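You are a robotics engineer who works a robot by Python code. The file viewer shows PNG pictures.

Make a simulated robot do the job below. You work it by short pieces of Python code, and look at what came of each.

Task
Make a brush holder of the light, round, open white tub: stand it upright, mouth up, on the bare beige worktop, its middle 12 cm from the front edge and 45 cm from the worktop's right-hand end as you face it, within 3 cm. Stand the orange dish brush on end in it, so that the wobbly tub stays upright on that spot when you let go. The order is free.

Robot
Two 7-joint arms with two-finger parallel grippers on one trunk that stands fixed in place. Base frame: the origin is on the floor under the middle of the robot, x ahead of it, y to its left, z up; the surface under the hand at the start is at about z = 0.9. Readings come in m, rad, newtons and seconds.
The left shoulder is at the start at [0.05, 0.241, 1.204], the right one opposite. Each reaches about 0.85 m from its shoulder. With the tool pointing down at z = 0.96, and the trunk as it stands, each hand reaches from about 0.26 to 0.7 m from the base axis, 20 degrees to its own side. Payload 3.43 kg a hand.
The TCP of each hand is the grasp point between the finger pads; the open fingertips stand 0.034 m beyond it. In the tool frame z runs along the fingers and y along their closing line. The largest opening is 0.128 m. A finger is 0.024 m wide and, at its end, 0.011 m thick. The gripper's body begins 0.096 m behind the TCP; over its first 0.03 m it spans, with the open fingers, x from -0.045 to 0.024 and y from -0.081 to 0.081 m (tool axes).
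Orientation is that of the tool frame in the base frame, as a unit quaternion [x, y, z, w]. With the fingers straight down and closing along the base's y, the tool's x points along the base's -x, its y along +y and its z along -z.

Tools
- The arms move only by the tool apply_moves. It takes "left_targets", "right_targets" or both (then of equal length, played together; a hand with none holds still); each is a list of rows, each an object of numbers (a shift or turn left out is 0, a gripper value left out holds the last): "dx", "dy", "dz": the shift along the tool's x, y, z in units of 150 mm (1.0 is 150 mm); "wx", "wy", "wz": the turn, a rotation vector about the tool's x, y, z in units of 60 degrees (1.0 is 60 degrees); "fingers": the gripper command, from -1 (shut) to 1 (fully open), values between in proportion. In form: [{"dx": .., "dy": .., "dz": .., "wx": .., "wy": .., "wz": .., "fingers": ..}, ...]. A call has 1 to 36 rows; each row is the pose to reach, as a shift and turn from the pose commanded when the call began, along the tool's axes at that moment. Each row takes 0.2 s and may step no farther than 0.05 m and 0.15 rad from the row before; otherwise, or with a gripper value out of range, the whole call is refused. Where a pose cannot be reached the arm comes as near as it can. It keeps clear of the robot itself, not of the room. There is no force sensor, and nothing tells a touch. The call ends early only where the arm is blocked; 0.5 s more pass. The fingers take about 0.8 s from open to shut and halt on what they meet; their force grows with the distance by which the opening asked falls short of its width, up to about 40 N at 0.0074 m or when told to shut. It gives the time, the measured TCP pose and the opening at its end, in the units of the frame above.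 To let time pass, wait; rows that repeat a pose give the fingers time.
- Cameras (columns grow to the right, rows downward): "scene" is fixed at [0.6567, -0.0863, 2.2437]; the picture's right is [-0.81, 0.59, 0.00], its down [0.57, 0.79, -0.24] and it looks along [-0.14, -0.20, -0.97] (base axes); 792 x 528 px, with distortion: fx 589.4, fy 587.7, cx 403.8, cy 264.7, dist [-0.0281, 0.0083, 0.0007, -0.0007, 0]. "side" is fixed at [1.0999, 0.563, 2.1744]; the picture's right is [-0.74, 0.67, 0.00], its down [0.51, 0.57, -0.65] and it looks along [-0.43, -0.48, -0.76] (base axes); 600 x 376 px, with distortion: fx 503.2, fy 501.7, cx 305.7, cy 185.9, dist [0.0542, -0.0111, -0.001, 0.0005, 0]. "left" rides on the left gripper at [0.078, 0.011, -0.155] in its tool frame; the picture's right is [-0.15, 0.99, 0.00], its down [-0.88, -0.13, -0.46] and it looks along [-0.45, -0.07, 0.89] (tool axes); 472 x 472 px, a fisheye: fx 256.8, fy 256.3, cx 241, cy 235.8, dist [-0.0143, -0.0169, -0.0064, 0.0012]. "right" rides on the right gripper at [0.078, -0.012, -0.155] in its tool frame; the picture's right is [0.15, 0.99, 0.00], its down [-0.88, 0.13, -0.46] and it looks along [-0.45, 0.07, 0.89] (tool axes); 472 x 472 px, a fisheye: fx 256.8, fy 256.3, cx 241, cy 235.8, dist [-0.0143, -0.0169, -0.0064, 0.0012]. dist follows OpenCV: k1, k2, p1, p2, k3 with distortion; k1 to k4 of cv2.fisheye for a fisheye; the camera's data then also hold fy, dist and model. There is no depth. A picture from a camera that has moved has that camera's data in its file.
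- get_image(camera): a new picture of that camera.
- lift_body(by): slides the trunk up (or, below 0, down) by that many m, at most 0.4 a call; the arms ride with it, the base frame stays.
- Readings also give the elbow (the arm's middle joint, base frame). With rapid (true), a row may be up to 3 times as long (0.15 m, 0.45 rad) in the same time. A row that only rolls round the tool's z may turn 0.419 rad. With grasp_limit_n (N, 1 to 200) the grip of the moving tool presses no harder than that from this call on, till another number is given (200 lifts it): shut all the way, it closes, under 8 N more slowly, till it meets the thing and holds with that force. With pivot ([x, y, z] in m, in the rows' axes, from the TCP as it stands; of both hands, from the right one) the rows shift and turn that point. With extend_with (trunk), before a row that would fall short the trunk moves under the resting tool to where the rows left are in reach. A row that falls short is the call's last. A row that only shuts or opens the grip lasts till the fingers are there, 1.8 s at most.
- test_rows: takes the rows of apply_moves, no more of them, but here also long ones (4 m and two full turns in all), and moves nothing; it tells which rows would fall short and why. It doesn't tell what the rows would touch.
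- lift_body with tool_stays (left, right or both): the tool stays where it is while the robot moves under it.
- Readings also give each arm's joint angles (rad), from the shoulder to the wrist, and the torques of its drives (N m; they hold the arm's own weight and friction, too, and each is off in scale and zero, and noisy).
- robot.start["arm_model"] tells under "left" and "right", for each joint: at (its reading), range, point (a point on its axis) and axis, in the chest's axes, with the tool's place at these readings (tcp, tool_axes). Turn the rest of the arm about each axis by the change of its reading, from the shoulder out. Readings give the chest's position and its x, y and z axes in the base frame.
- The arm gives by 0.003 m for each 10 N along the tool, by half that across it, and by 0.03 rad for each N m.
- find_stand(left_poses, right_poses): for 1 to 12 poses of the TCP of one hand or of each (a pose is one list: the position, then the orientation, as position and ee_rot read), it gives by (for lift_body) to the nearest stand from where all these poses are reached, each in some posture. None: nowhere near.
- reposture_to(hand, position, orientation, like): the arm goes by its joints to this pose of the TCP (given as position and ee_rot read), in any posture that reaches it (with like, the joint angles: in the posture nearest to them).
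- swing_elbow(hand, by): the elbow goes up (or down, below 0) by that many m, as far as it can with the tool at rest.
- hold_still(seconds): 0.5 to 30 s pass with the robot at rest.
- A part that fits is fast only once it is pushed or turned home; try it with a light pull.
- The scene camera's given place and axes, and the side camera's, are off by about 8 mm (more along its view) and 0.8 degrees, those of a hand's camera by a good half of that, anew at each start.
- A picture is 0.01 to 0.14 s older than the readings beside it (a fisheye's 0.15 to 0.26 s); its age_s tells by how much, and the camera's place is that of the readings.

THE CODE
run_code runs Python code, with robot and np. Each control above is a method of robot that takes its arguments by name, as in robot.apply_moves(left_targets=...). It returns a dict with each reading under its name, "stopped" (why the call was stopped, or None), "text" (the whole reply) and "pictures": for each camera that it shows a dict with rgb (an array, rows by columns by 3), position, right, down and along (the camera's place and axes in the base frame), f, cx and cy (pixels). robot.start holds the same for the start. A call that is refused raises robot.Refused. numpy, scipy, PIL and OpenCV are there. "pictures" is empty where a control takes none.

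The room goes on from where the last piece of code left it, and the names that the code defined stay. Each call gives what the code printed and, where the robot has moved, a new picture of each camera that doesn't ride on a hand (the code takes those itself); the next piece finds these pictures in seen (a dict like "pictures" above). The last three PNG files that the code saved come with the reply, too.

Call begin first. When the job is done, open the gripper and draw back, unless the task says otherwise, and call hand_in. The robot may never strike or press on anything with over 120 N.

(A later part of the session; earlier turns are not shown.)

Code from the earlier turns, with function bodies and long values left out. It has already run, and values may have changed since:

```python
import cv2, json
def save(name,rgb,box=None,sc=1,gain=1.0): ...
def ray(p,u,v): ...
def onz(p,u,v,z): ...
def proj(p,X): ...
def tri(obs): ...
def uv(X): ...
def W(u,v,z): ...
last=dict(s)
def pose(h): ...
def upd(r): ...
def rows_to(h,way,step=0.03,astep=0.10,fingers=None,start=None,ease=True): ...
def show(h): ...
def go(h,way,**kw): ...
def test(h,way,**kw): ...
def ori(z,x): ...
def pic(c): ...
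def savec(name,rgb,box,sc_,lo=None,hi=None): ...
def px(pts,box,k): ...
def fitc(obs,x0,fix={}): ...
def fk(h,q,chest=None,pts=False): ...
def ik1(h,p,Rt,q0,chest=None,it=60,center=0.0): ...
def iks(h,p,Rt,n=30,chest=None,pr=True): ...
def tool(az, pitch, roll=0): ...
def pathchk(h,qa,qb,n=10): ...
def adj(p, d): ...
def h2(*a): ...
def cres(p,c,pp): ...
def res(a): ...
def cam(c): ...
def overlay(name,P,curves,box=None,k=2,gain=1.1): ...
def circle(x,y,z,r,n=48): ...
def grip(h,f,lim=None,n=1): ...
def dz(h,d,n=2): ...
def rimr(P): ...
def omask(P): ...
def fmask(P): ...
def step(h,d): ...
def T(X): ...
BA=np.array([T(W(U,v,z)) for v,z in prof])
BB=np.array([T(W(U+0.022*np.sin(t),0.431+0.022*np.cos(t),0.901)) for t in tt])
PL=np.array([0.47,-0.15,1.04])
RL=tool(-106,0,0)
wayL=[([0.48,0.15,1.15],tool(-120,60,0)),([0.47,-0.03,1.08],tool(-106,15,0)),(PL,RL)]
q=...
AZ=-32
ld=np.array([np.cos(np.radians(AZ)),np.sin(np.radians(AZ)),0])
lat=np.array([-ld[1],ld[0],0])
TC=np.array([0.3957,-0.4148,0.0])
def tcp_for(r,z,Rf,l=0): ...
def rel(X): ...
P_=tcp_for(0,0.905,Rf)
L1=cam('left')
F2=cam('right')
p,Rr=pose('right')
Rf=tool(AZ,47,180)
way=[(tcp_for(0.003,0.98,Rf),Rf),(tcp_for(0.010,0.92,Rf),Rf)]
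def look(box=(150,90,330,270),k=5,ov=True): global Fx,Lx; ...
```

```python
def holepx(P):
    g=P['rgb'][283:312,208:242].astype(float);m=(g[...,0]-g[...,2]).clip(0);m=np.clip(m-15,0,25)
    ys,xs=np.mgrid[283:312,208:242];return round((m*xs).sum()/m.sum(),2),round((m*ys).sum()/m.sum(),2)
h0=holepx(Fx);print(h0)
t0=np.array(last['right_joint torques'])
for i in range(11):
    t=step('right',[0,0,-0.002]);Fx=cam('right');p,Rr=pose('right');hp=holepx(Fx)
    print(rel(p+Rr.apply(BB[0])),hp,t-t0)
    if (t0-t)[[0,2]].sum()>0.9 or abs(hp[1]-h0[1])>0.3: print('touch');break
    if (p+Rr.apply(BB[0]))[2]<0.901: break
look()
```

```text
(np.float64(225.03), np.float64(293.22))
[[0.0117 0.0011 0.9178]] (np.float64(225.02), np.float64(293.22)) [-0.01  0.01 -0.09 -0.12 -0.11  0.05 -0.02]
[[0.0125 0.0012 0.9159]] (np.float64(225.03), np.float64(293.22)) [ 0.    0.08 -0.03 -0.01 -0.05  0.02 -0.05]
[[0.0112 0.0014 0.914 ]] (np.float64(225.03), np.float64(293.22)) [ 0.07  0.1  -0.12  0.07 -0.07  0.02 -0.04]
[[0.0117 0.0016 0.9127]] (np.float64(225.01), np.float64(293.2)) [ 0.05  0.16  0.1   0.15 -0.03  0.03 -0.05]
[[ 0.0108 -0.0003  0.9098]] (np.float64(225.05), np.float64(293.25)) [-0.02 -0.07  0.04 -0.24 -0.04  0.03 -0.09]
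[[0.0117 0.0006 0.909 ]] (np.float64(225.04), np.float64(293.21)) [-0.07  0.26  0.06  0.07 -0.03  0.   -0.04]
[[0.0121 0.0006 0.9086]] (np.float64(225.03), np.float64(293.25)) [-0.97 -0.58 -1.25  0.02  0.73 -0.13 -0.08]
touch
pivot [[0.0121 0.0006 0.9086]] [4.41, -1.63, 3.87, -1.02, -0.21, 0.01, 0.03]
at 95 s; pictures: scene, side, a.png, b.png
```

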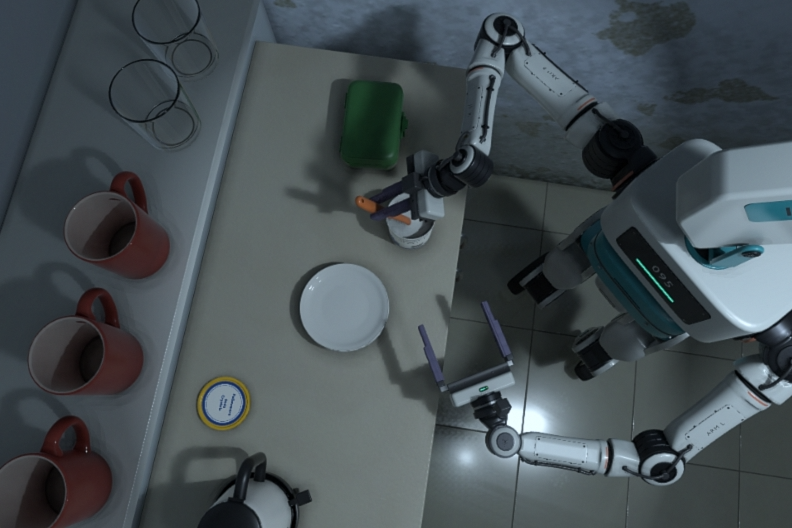

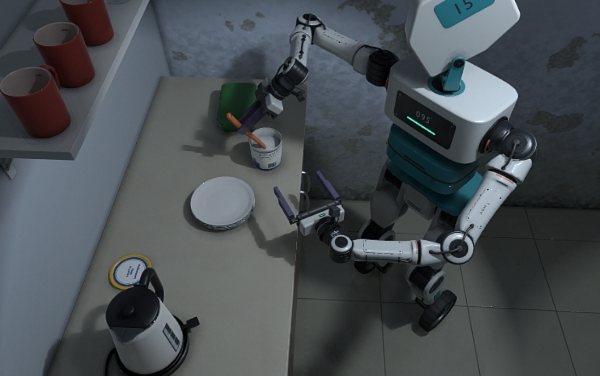

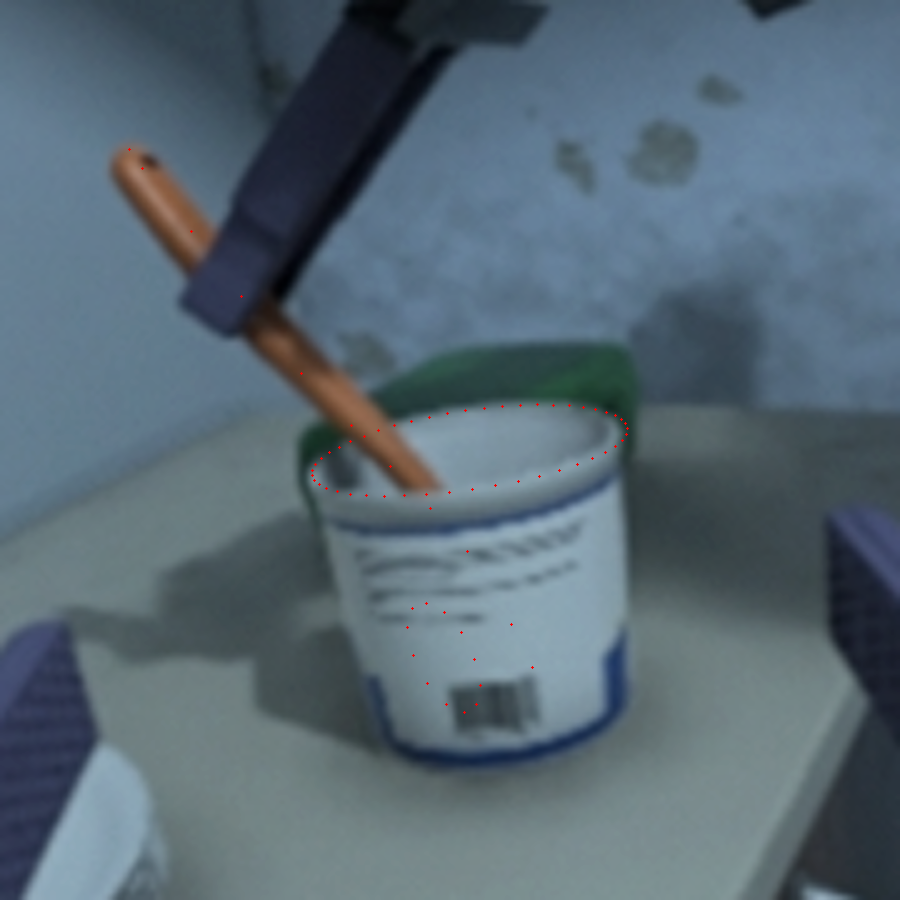

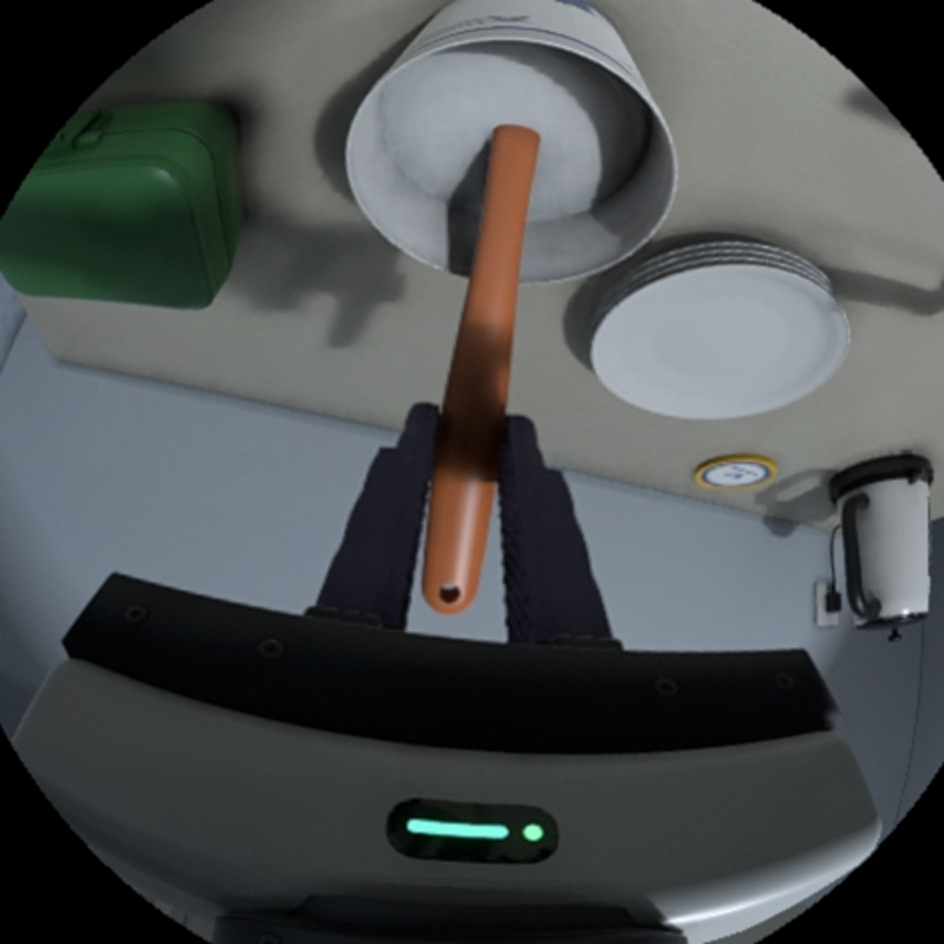

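```python
def shift(Pa,Pb,box):
    a=cv2.cvtColor(Pa['rgb'],cv2.COLOR_RGB2GRAY).astype(np.float32);b=cv2.cvtColor(Pb['rgb'],cv2.COLOR_RGB2GRAY).astype(np.float32)
    Wm=np.array([[1,0,box[0]],[0,1,box[1]]],np.float32)
    try:
        _,Wm=cv2.findTransformECC(a[box[1]:box[3],box[0]:box[2]],b,Wm,cv2.MOTION_TRANSLATION,(3,60,1e-5),None,3)
    except cv2.error: return None
    return (Wm[:,2]-box[:2]).round(2)
bt=(250,168,280,206);bb=(232,222,272,246);bg=(255,100,305,132)
Lref=Lx
def tubmove():
    global Lx
    robot.hold_still(seconds=0.5);Lx=cam('left');g=shift(Lref,Lx,bg)
    return shift(Lref,Lx,bt)-g,shift(Lref,Lx,bb)-g
t=step('right',[0,0,0.0028]);p,Rr=pose('right');print(rel(p+Rr.apply(BB[0])),t,tubmove())
for i in range(10):
    t=step('right',ld*(0.003 if i<2 else 0.0015));m=tubmove();p,Rr=pose('right');print(rel(p+Rr.apply(BB[0])),t,m)
    if np.abs(m[0]).max()>0.25: print('rim');break
look()
```

```text
[[0.0097 0.0018 0.9082]] [ 5.94 -1.49  5.34 -1.24 -0.9   0.05  0.02] (array([0.06, 0.01]), array([-0.02,  0.02]))
[[0.0138 0.0009 0.9094]] [ 5.44 -1.43  5.36 -0.97 -1.04  0.17  0.08] (array([ 0.03, -0.03]), array([-0.04, -0.01]))
[[0.0173 0.0009 0.9088]] [ 5.44 -1.66  5.26 -1.02 -0.93  0.19  0.04] (array([ 0.02, -0.03]), array([-0.05,  0.  ]))
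[[0.019  0.0008 0.9084]] [ 5.42 -1.76  5.26 -1.18 -0.92  0.16  0.  ] (array([ 0.02, -0.02]), array([-0.06,  0.  ]))
[[0.0203 0.0006 0.9078]] [ 5.44 -1.54  5.33 -1.17 -0.94  0.16  0.05] (array([0.04, 0.01]), array([-0.05,  0.02]))
[[0.0214 0.0009 0.9084]] [ 5.49 -1.59  5.41 -1.25 -0.93  0.19  0.01] (array([ 0.01, -0.04]), array([-0.08, -0.01]))
[[0.0217 0.0002 0.9093]] [ 6.21 -1.71  5.51 -1.11 -0.89  0.1   0.03] (array([ 0.01, -0.03]), array([-0.06,  0.01]))
[[0.0245 0.0012 0.9078]] [ 6.13 -1.46  5.39 -1.15 -0.91  0.08  0.05] (array([ 0.04, -0.05]), array([-0.04, -0.01]))
[[0.0254 0.0005 0.9084]] [ 5.65 -1.58  5.31 -1.1  -0.92  0.19  0.04] (array([ 0.01, -0.04]), array([-0.05, -0.03]))
[[0.0273 0.0012 0.9076]] [ 5.61 -1.57  5.45 -1.17 -0.95  0.16  0.02] (array([ 0.  , -0.01]), array([-0.09,  0.  ]))
[[0.0293 0.0017 0.9083]] [ 5.93 -1.21  5.36 -0.96 -1.03  0.23  0.07] (array([-0.47,  0.  ]), array([-0.51,  0.03]))
rim
pivot [[0.0293 0.0017 0.9083]] [5.93, -1.21, 5.36, -0.96, -1.03, 0.23, 0.07]
at 106 s; pictures: scene, side, a.png, b.png
```

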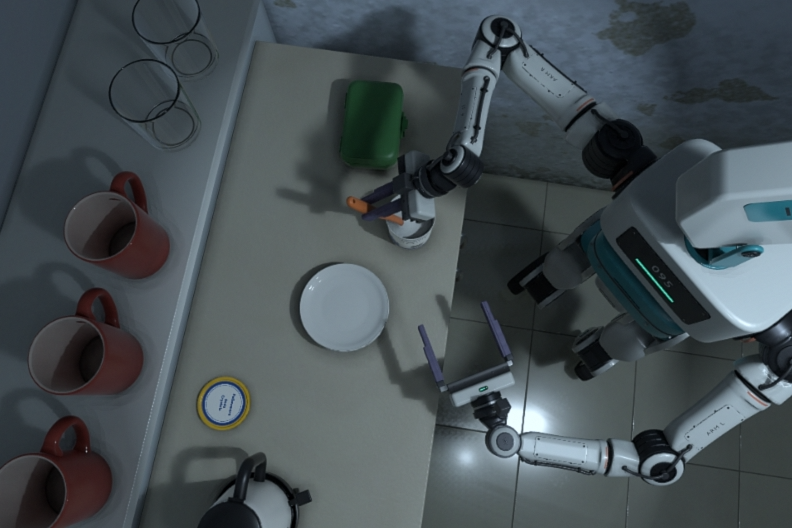

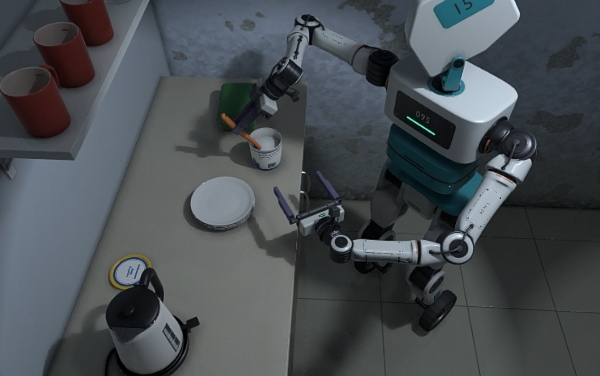

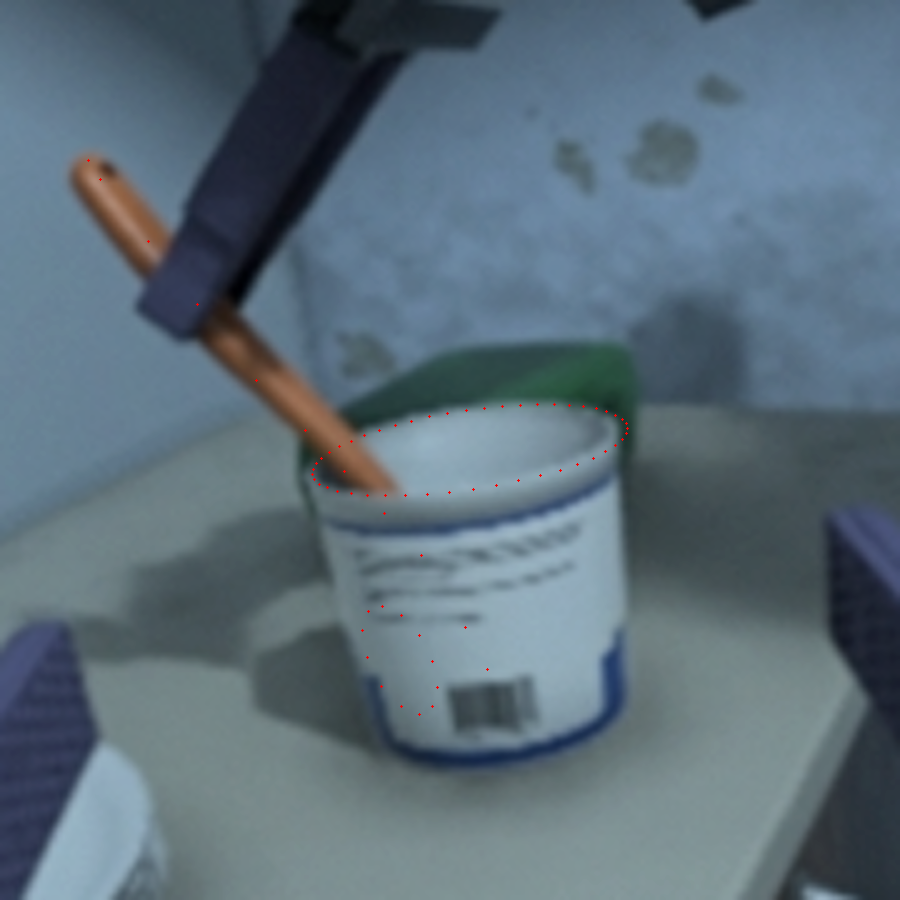

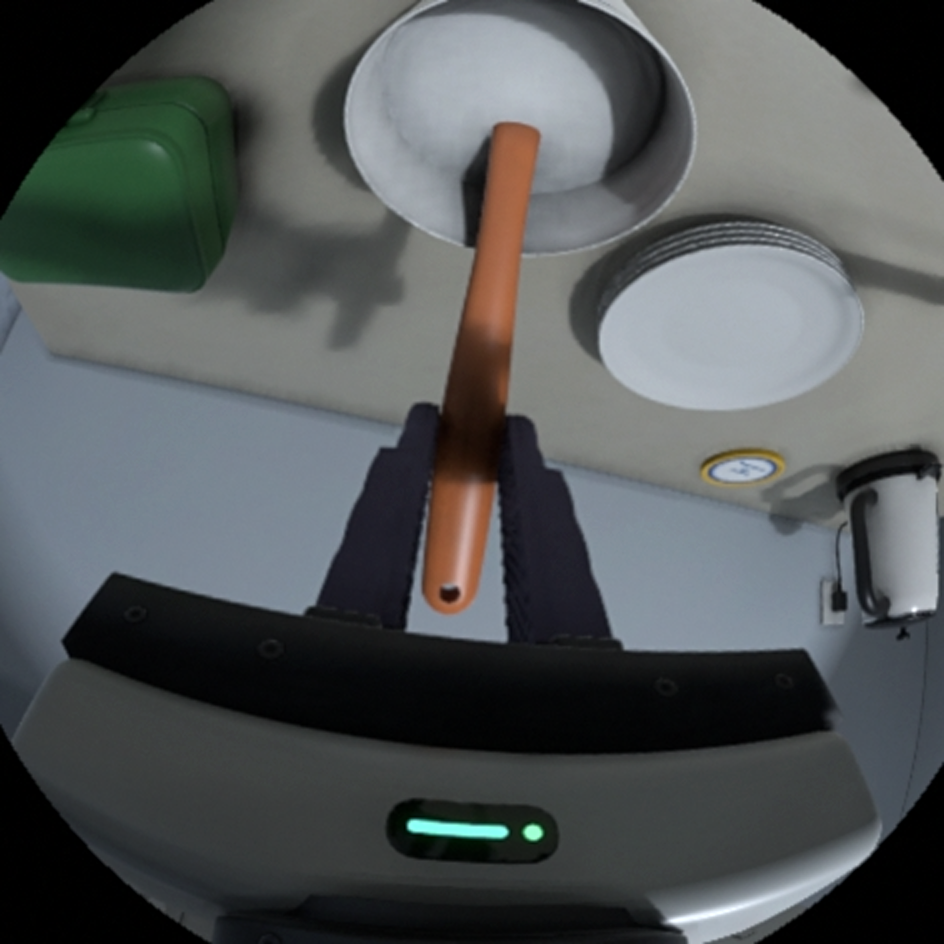

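```python
RS=tool(-92,0,0)
yS=RS.as_matrix()[:,1];zS=RS.as_matrix()[:,2];print(yS,zS)
sg=-np.sign(yS[0])
tip=np.array([0.352,-0.405,1.0245])
PS=tip-0.034*zS-sg*yS*0.0695;print(PS)
way=[(PS-0.10*zS+[0,0,0.02],RS),(PS+[0,0,0.015],RS)]
test('left',way,step=0.012,astep=0.04)
go('left',way,step=0.012,astep=0.04)
Lx=cam('left');Fx=cam('right');save('a.png',Lx['rgb'],None,2,1.1);save('b.png',Fx['rgb'],None,2,1.1)
Sd=cam('side');savec('c.png',Sd['rgb'],(205,80,345,220),7)
```

```text
[-0.9994  0.0349  0.    ] [-0.0349 -0.9994  0.    ]
[ 0.4226 -0.3734  1.0245]
left hand would fall short: row 19, 20 (row 19: the arm would meet the robot's body; short by 0.01 m and 0.0 rad; the last pose is in reach with the trunk moved by -0.05 m; with extend_with the robot looks for a place from which the rows are in reach)
left p [ 0.4243 -0.3536  1.0389] uv [0.5151 0.0957 1.0389] x [0.006 0.004 1.   ] z [-0.038 -0.999  0.004] gap 0.1281 
   q [0.934, -0.244, -1.232, 1.009, 2.306, -0.48, 1.642] elbow [0.2899, 0.1452, 1.0422] stop None t 110.3
at 110 s; pictures: scene, side, a.png, b.png, c.png
```

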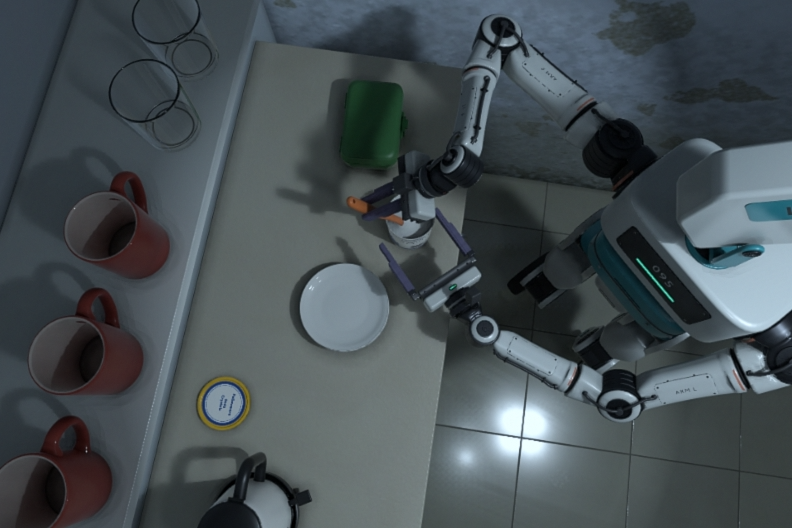

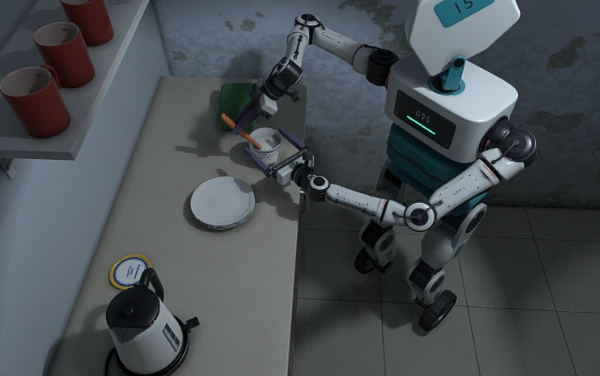

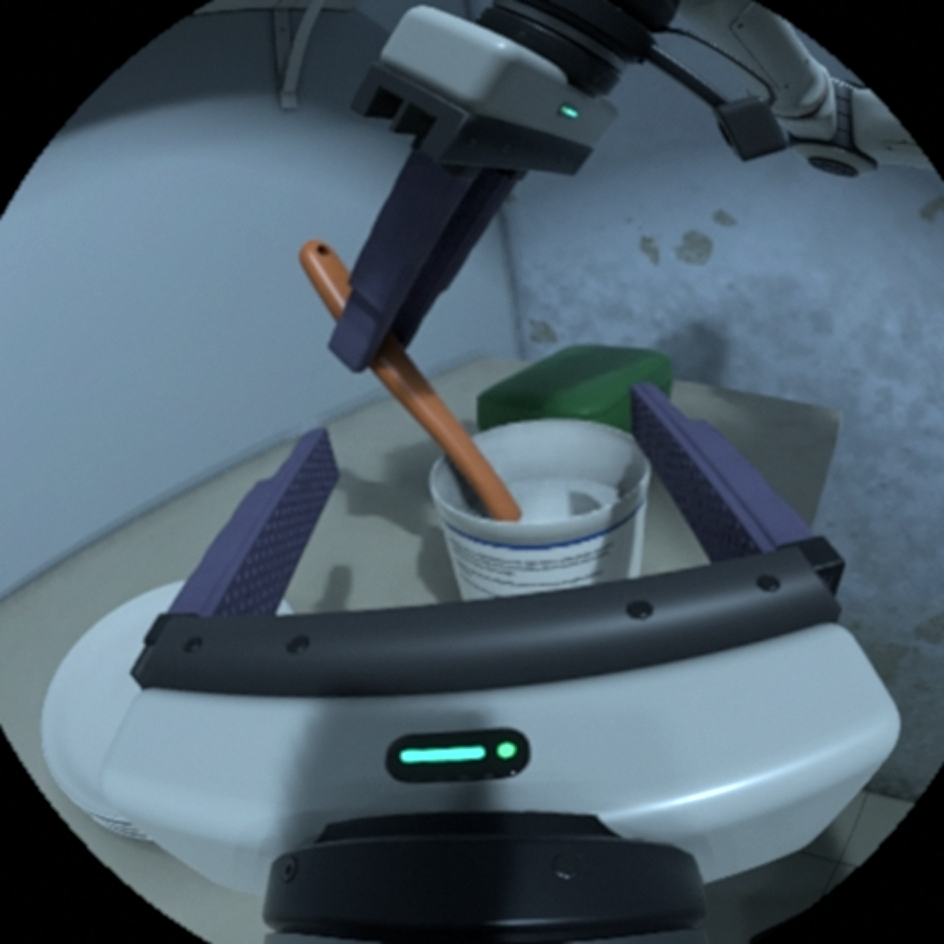

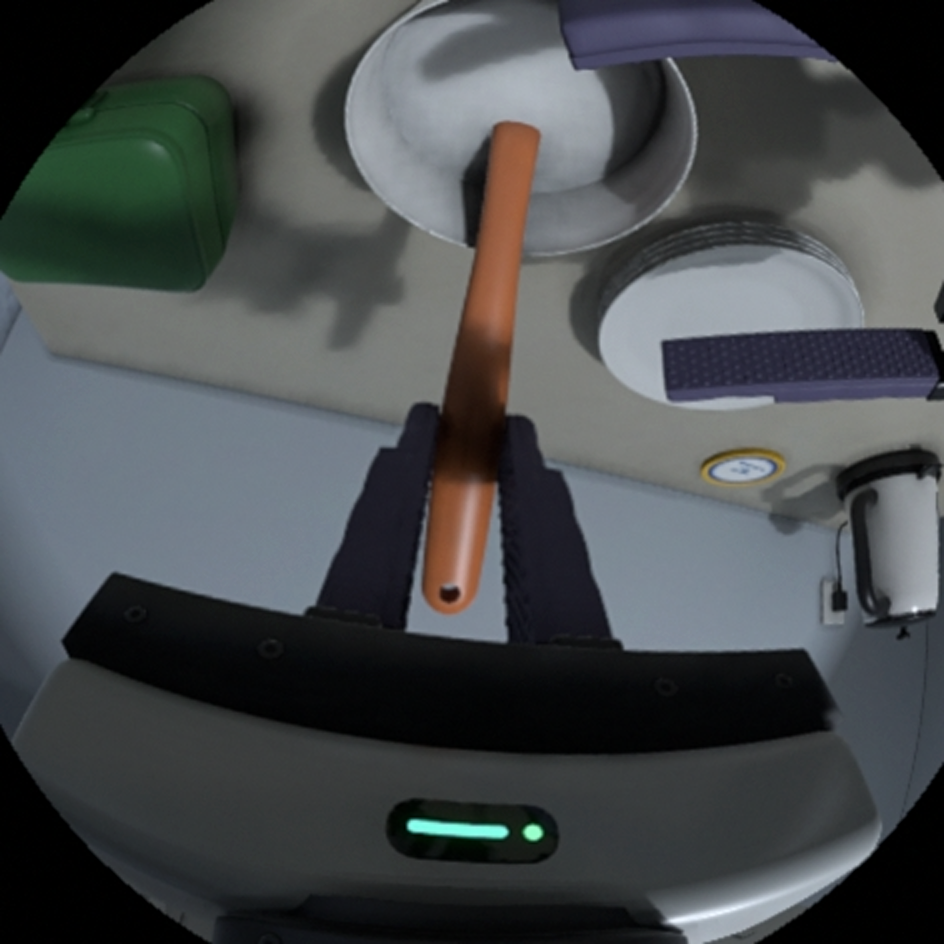

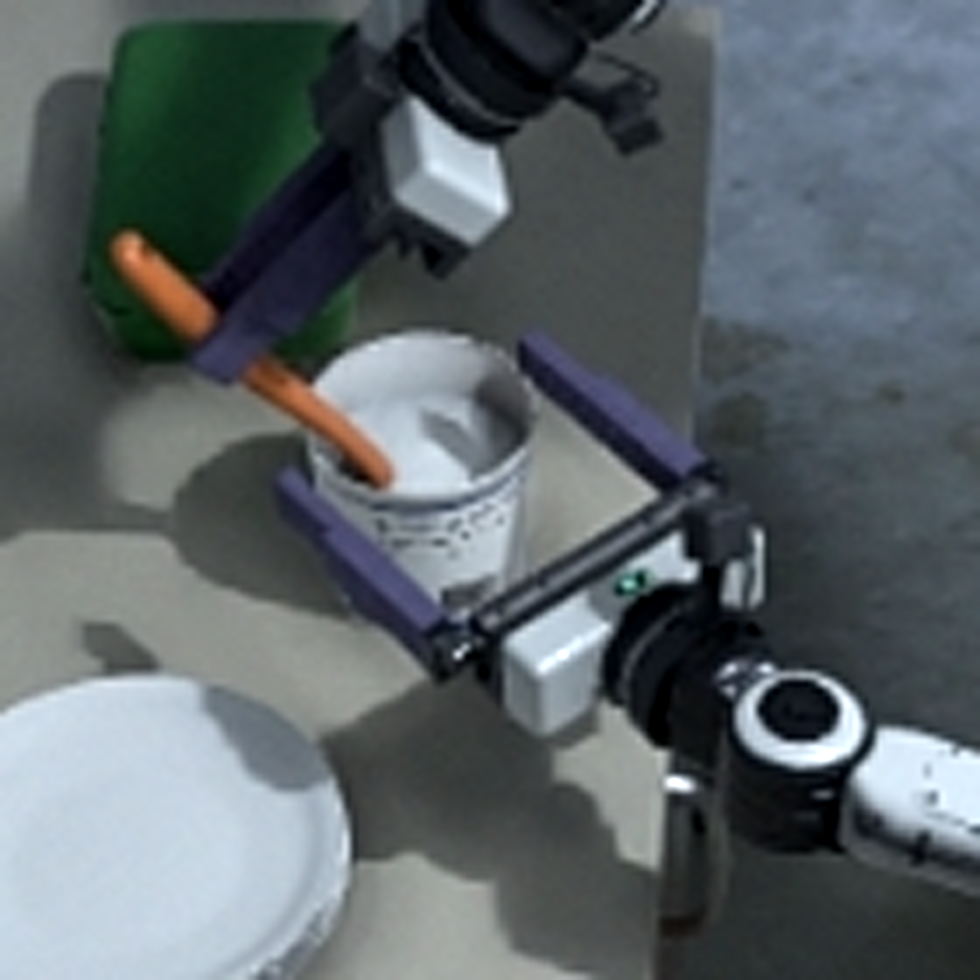

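```python
p,Rr=pose('left')
way=[(p+[0.001,0.003,0],RS)]
r=test('left',way+[(np.array([0.4253,-0.3506,1.025]),RS)],step=0.005)
if 'every row' in r['text']:
    upd(robot.apply_moves(left_targets=rows_to('left',way,fingers=0.5)*5));show('left')
    p,Rr=pose('left')
    go('left',[(np.r_[p[:2],1.026],RS)],step=0.004)
Lx=cam('left');Fx=cam('right');save('a.png',Lx['rgb'],None,2,1.1);save('b.png',Fx['rgb'],None,2,1.1)
Sd=cam('side');savec('c.png',Sd['rgb'],(205,80,345,220),7)
```

```text
every row is in reach
left p [ 0.4255 -0.3482  1.0402] uv [0.5198 0.0928 1.0402] x [ 0.003 -0.005  1.   ] z [-0.039 -0.999 -0.005] gap 0.096 
   q [0.942, -0.23, -1.241, 1.026, 2.3, -0.475, 1.658] elbow [0.2955, 0.1514, 1.0432] stop None t 111.4
left p [ 0.4244 -0.3497  1.0261] uv [0.518  0.0931 1.0261] x [-0.005  0.001  1.   ] z [-0.027 -1.     0.001] gap 0.096 
   q [0.899, -0.239, -1.22, 1.004, 2.293, -0.485, 1.602] elbow [0.2856, 0.1482, 1.0359] stop None t 112.5
at 113 s; pictures: scene, side, a.png, b.png, c.png
```

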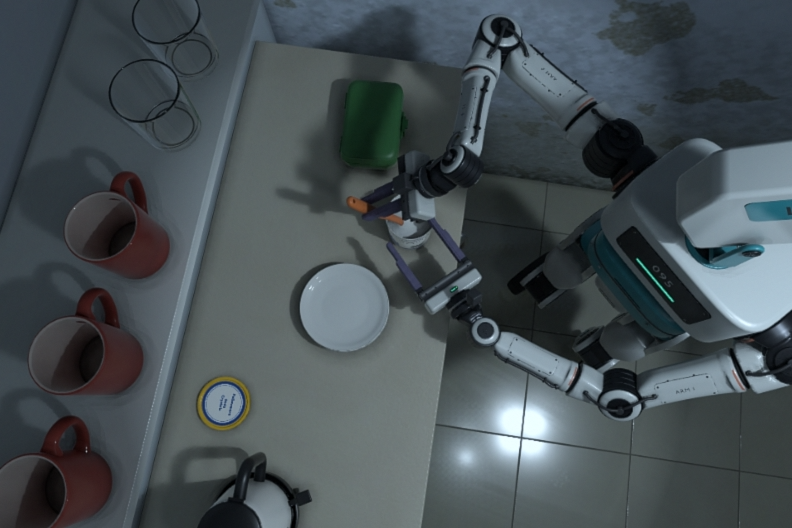

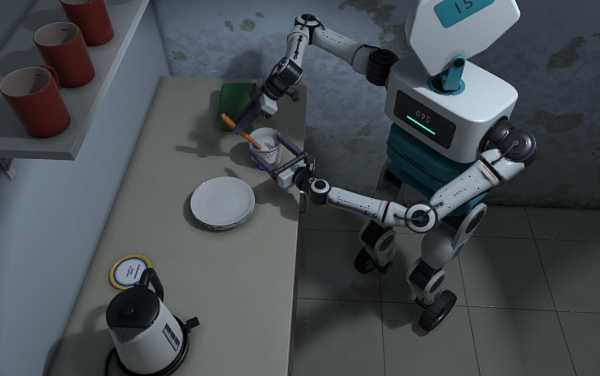

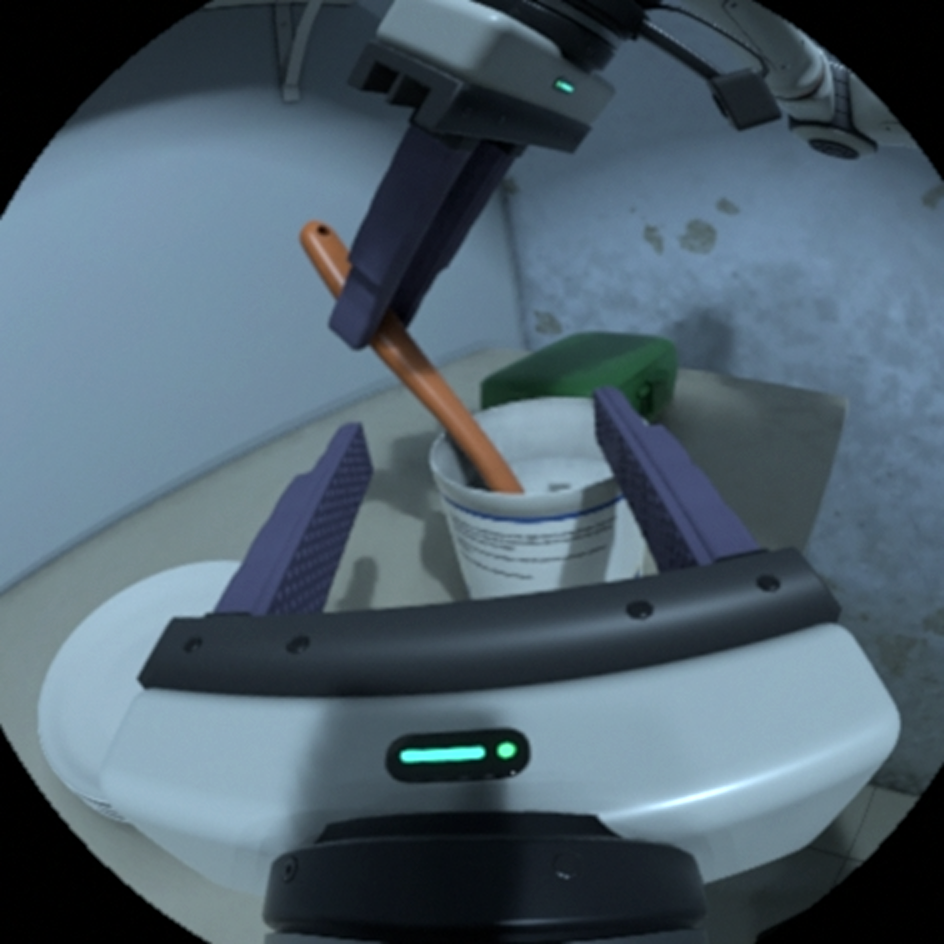

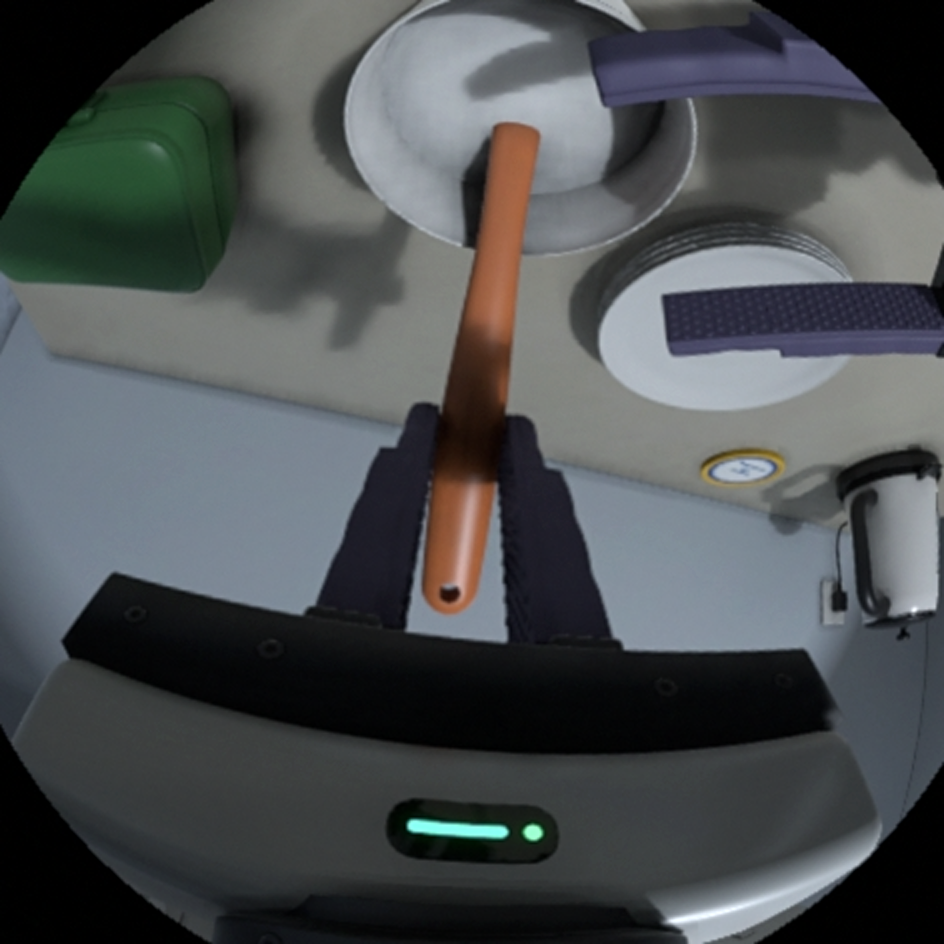

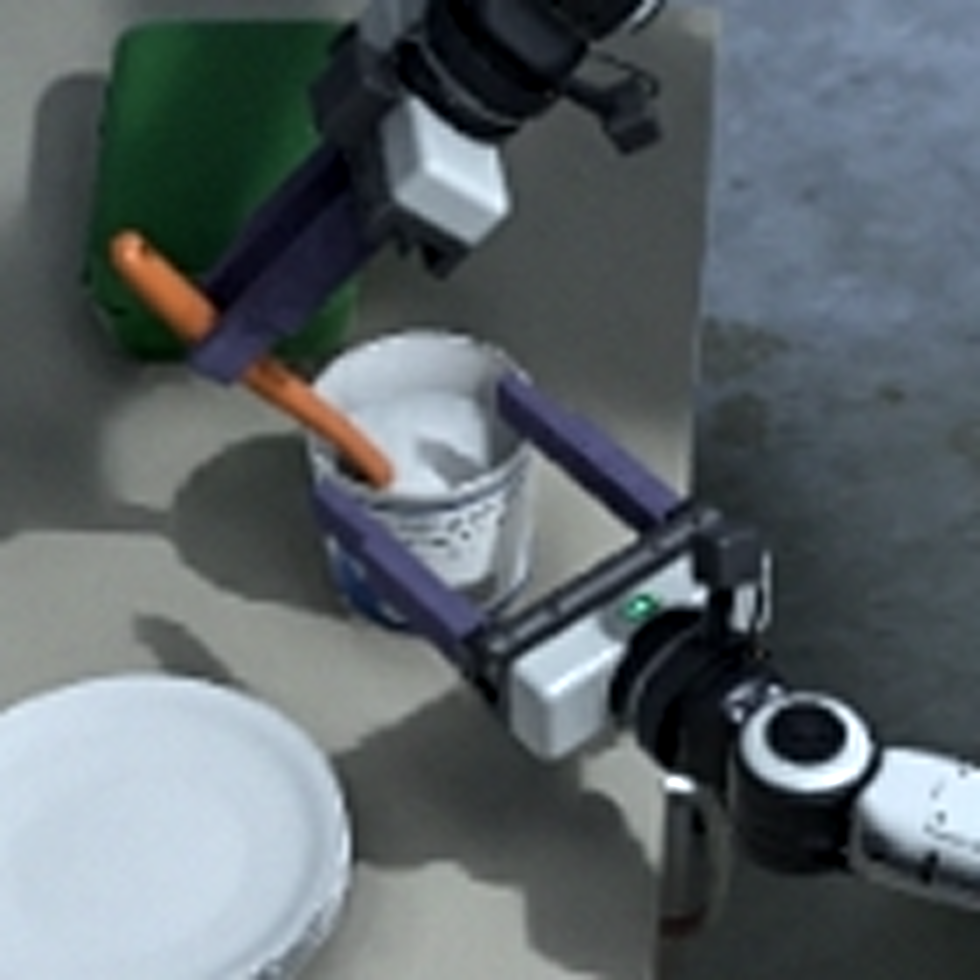

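```python
Lref=Lx;bt=(226,250,262,292);bh=(145,105,172,140);bg=(315,90,375,135)
r=upd(robot.apply_moves(right_targets=[{'fingers':-0.48}]*3));show('right')
for i in range(4):
    Lx=cam('left');print(last['time'],'tub',shift(Lref,Lx,bt),'handle',shift(Lref,Lx,bh),'bg',shift(Lref,Lx,bg))
    upd(robot.hold_still(seconds=1.0))
Fx=cam('right');save('a.png',Lx['rgb'],None,2,1.1);save('b.png',Fx['rgb'],None,2,1.1)
```

```text
right p [ 0.4598 -0.4517  1.0908] uv [0.47   0.1898 1.0908] x [-0.619  0.385 -0.685] z [ 0.582 -0.361 -0.729] gap 0.0333 
   q [1.634, 1.515, -1.45, 2.236, 0.967, -1.482, 1.265] elbow [0.0852, -0.5496, 1.2175] stop None t 113.5
113.5 tub [-1.21 -1.98] handle [-1.3  -1.44] bg [-0.38 -0.89]
114.5 tub [-1.18 -2.08] handle [-1.27 -1.48] bg [-0.35 -0.9 ]
115.5 tub [-1.21 -2.05] handle [-1.28 -1.47] bg [-0.37 -0.92]
116.5 tub [-1.2  -2.05] handle [-1.27 -1.48] bg [-0.34 -0.88]
at 118 s; pictures: scene, side, a.png, b.png
```

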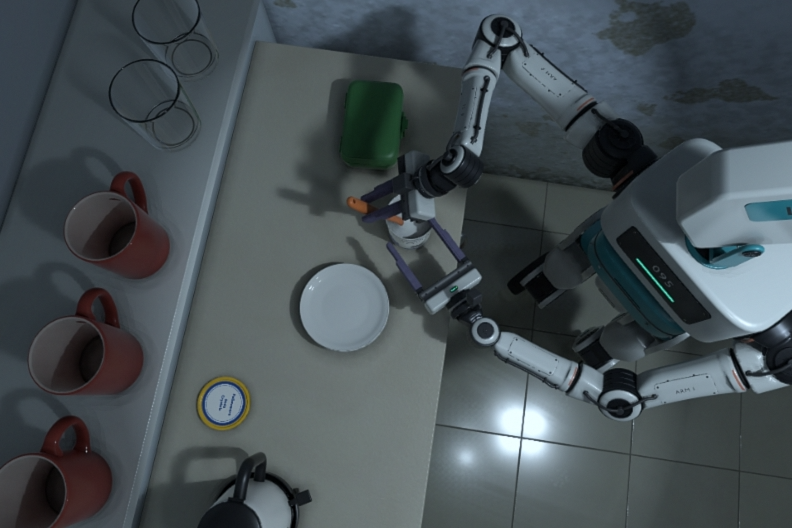

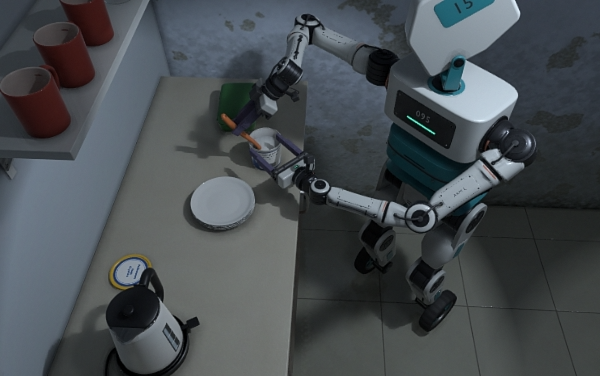

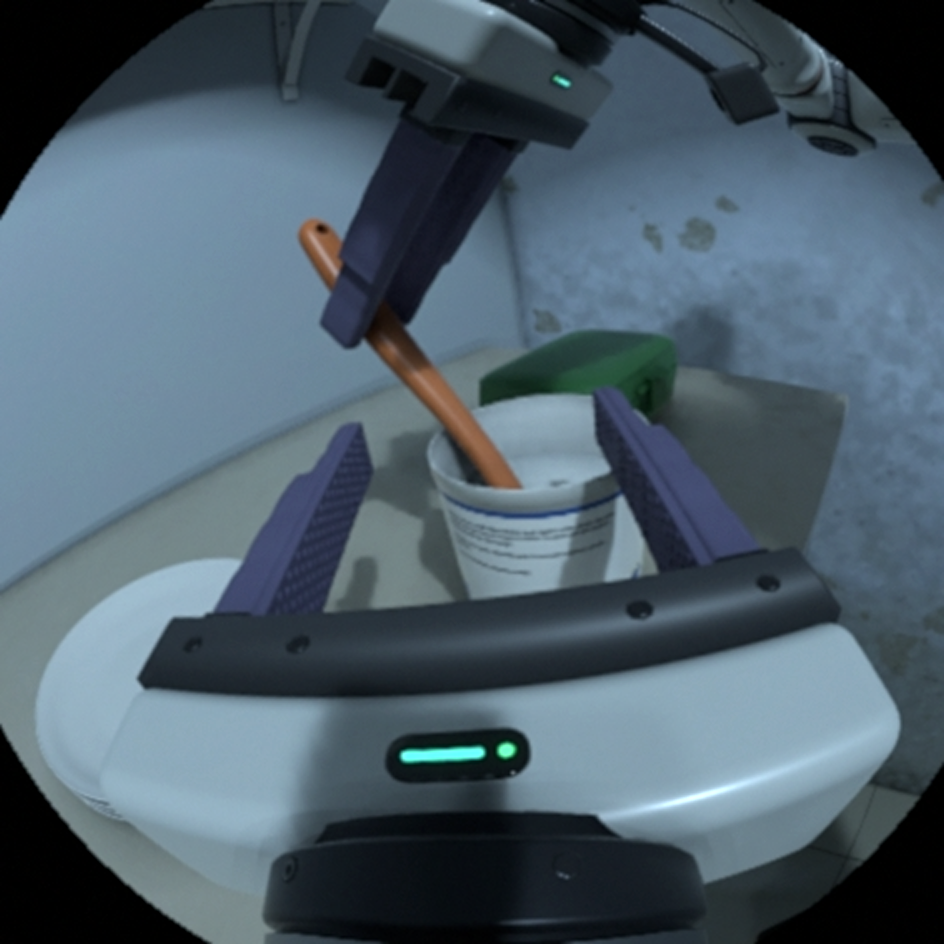

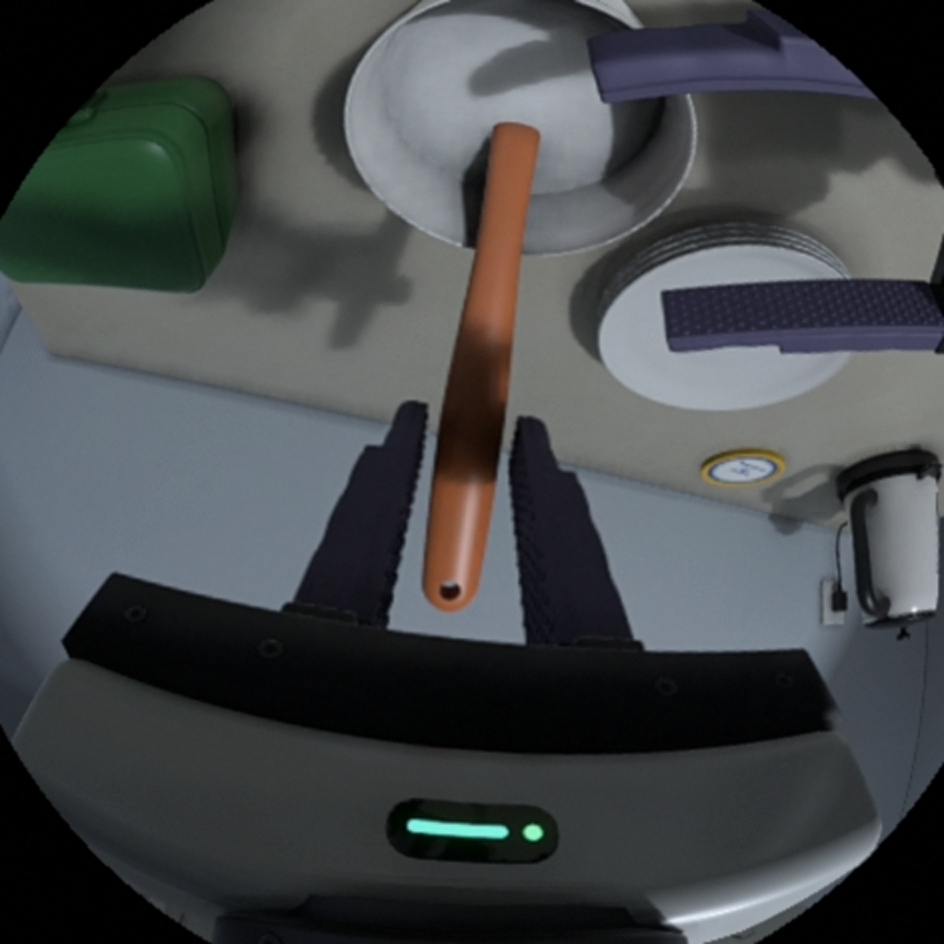

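```python
Lref=Lx;Fref=Fx
upd(robot.hold_still(seconds=20))
Lx=cam('left');Fx=cam('right')
print('tub',shift(Lref,Lx,bt),'handle',shift(Lref,Lx,bh),'bg',shift(Lref,Lx,bg),'hole',shift(Fref,Fx,(208,283,242,312)),'neck',shift(Fref,Fx,(240,52,276,90)))
save('b.png',Fx['rgb'],None,2,1.1)
```

```text
tub [0.09 0.02] handle [-0.06 -0.06] bg [-0.03 -0.02] hole [0. 0.] neck [0.06 0.01]
at 138 s; pictures: scene, side, b.png
```

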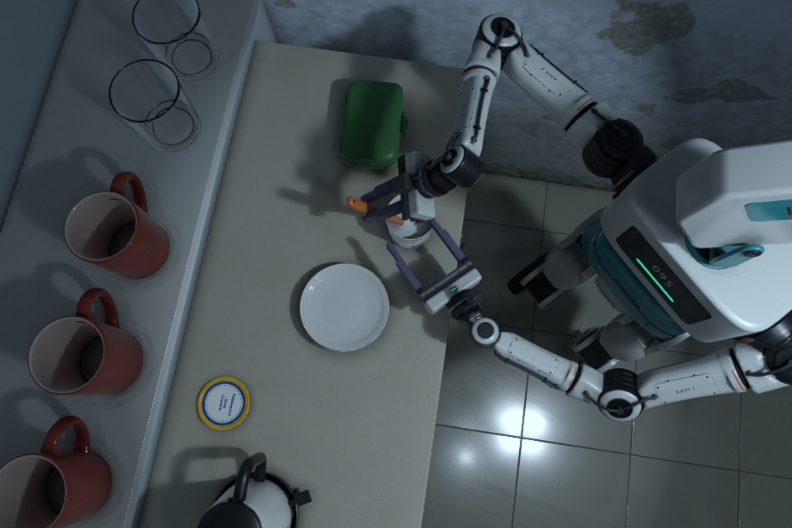

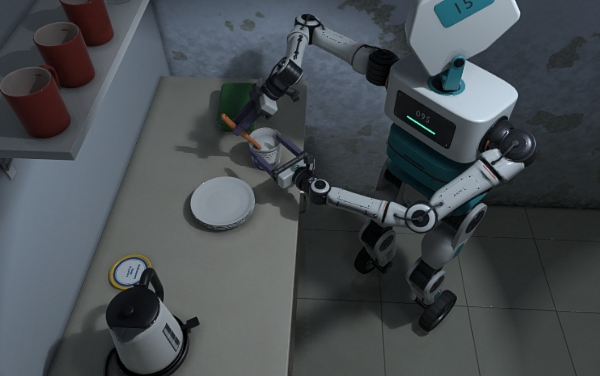

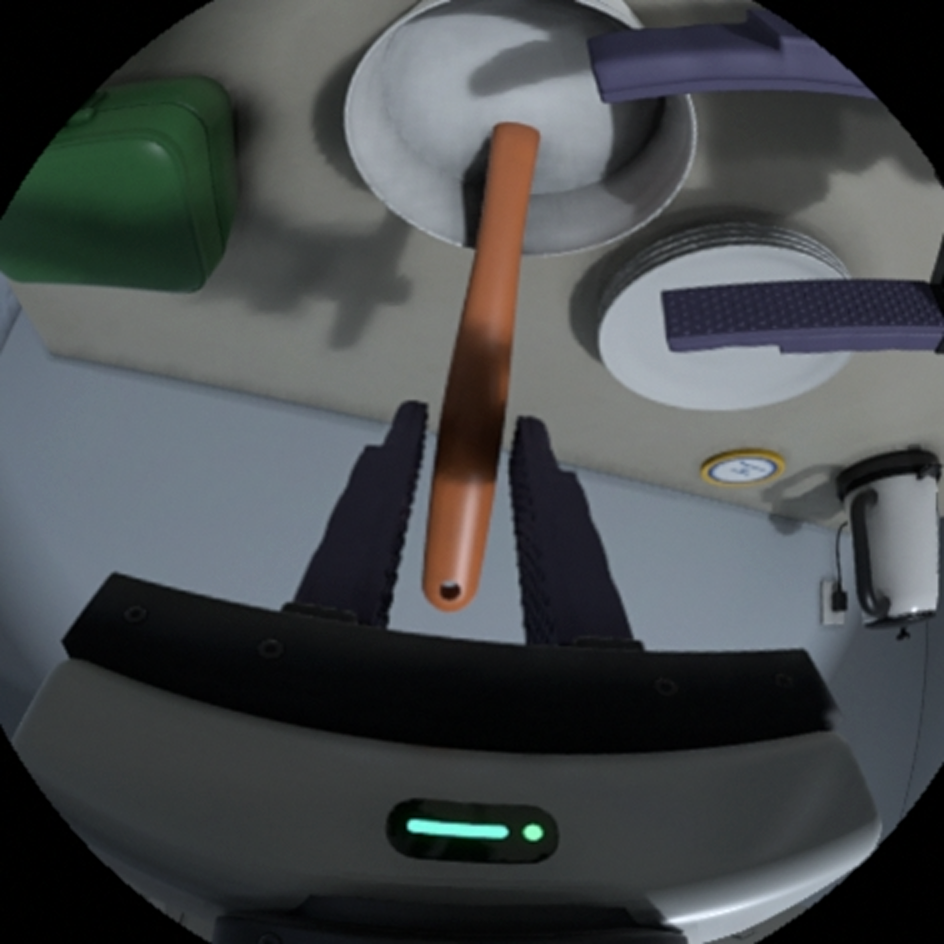

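```python
p,Rr=pose('left')
wl=[(p+[0.002,0.008,0.02],RS),(p+[0.01,0.09,0.025],RS),(PL,RL)]
r=test('left',wl,step=0.012,astep=0.04)
assert 'every row' in r['text']
go('left',wl,step=0.012,astep=0.04)
grip('left',1.0)
p,Rr=pose('right')
wr=[(p-ld*0.03+[0,0,0.05],Rr),(p-ld*0.03+[0,0,0.15],Rr)]
r=test('right',wr,step=0.012)
assert 'every row' in r['text']
grip('right',0.6,None,3)
go('right',wr,step=0.012)
upd(robot.hold_still(seconds=1))
Lx=cam('left');Fx=cam('right');savec('a.png',Lx['rgb'],(130,60,340,270),4);save('b.png',Fx['rgb'],None,2,1.1)
```

```text
every row is in reach
left p [ 0.4703 -0.1491  1.039 ] uv [ 0.6933 -0.0148  1.039 ] x [0.003 0.006 1.   ] z [-0.271 -0.962  0.006] gap 0.096 
   q [0.96, 0.164, -1.065, 1.091, 2.433, -1.086, 1.588] elbow [0.3084, 0.2747, 1.045] stop None t 141.7
left p [ 0.4722 -0.1492  1.0384] uv [ 0.6945 -0.0134  1.0384] x [0.002 0.005 1.   ] z [-0.274 -0.962  0.005] gap 0.1278 
   q [0.962, 0.161, -1.065, 1.086, 2.433, -1.087, 1.588] elbow [0.3085, 0.2709, 1.0469] stop None t 142.5
every row is in reach
right p [ 0.4597 -0.4517  1.0908] uv [0.47   0.1897 1.0908] x [-0.617  0.386 -0.686] z [ 0.582 -0.362 -0.728] gap 0.1023 
   q [1.632, 1.515, -1.45, 2.236, 0.965, -1.48, 1.267] elbow [0.0852, -0.5496, 1.2175] stop None t 143.9
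right p [ 0.4326 -0.4363  1.2417] uv [0.462  0.1596 1.2417] x [-0.618  0.387 -0.684] z [ 0.582 -0.36  -0.729] gap 0.1023 
   q [1.909, 1.354, -1.199, 2.119, 1.251, -1.892, 1.121] elbow [0.1277, -0.539, 1.2525] stop None t 147.2
at 148 s; pictures: scene, side, a.png, b.png
```

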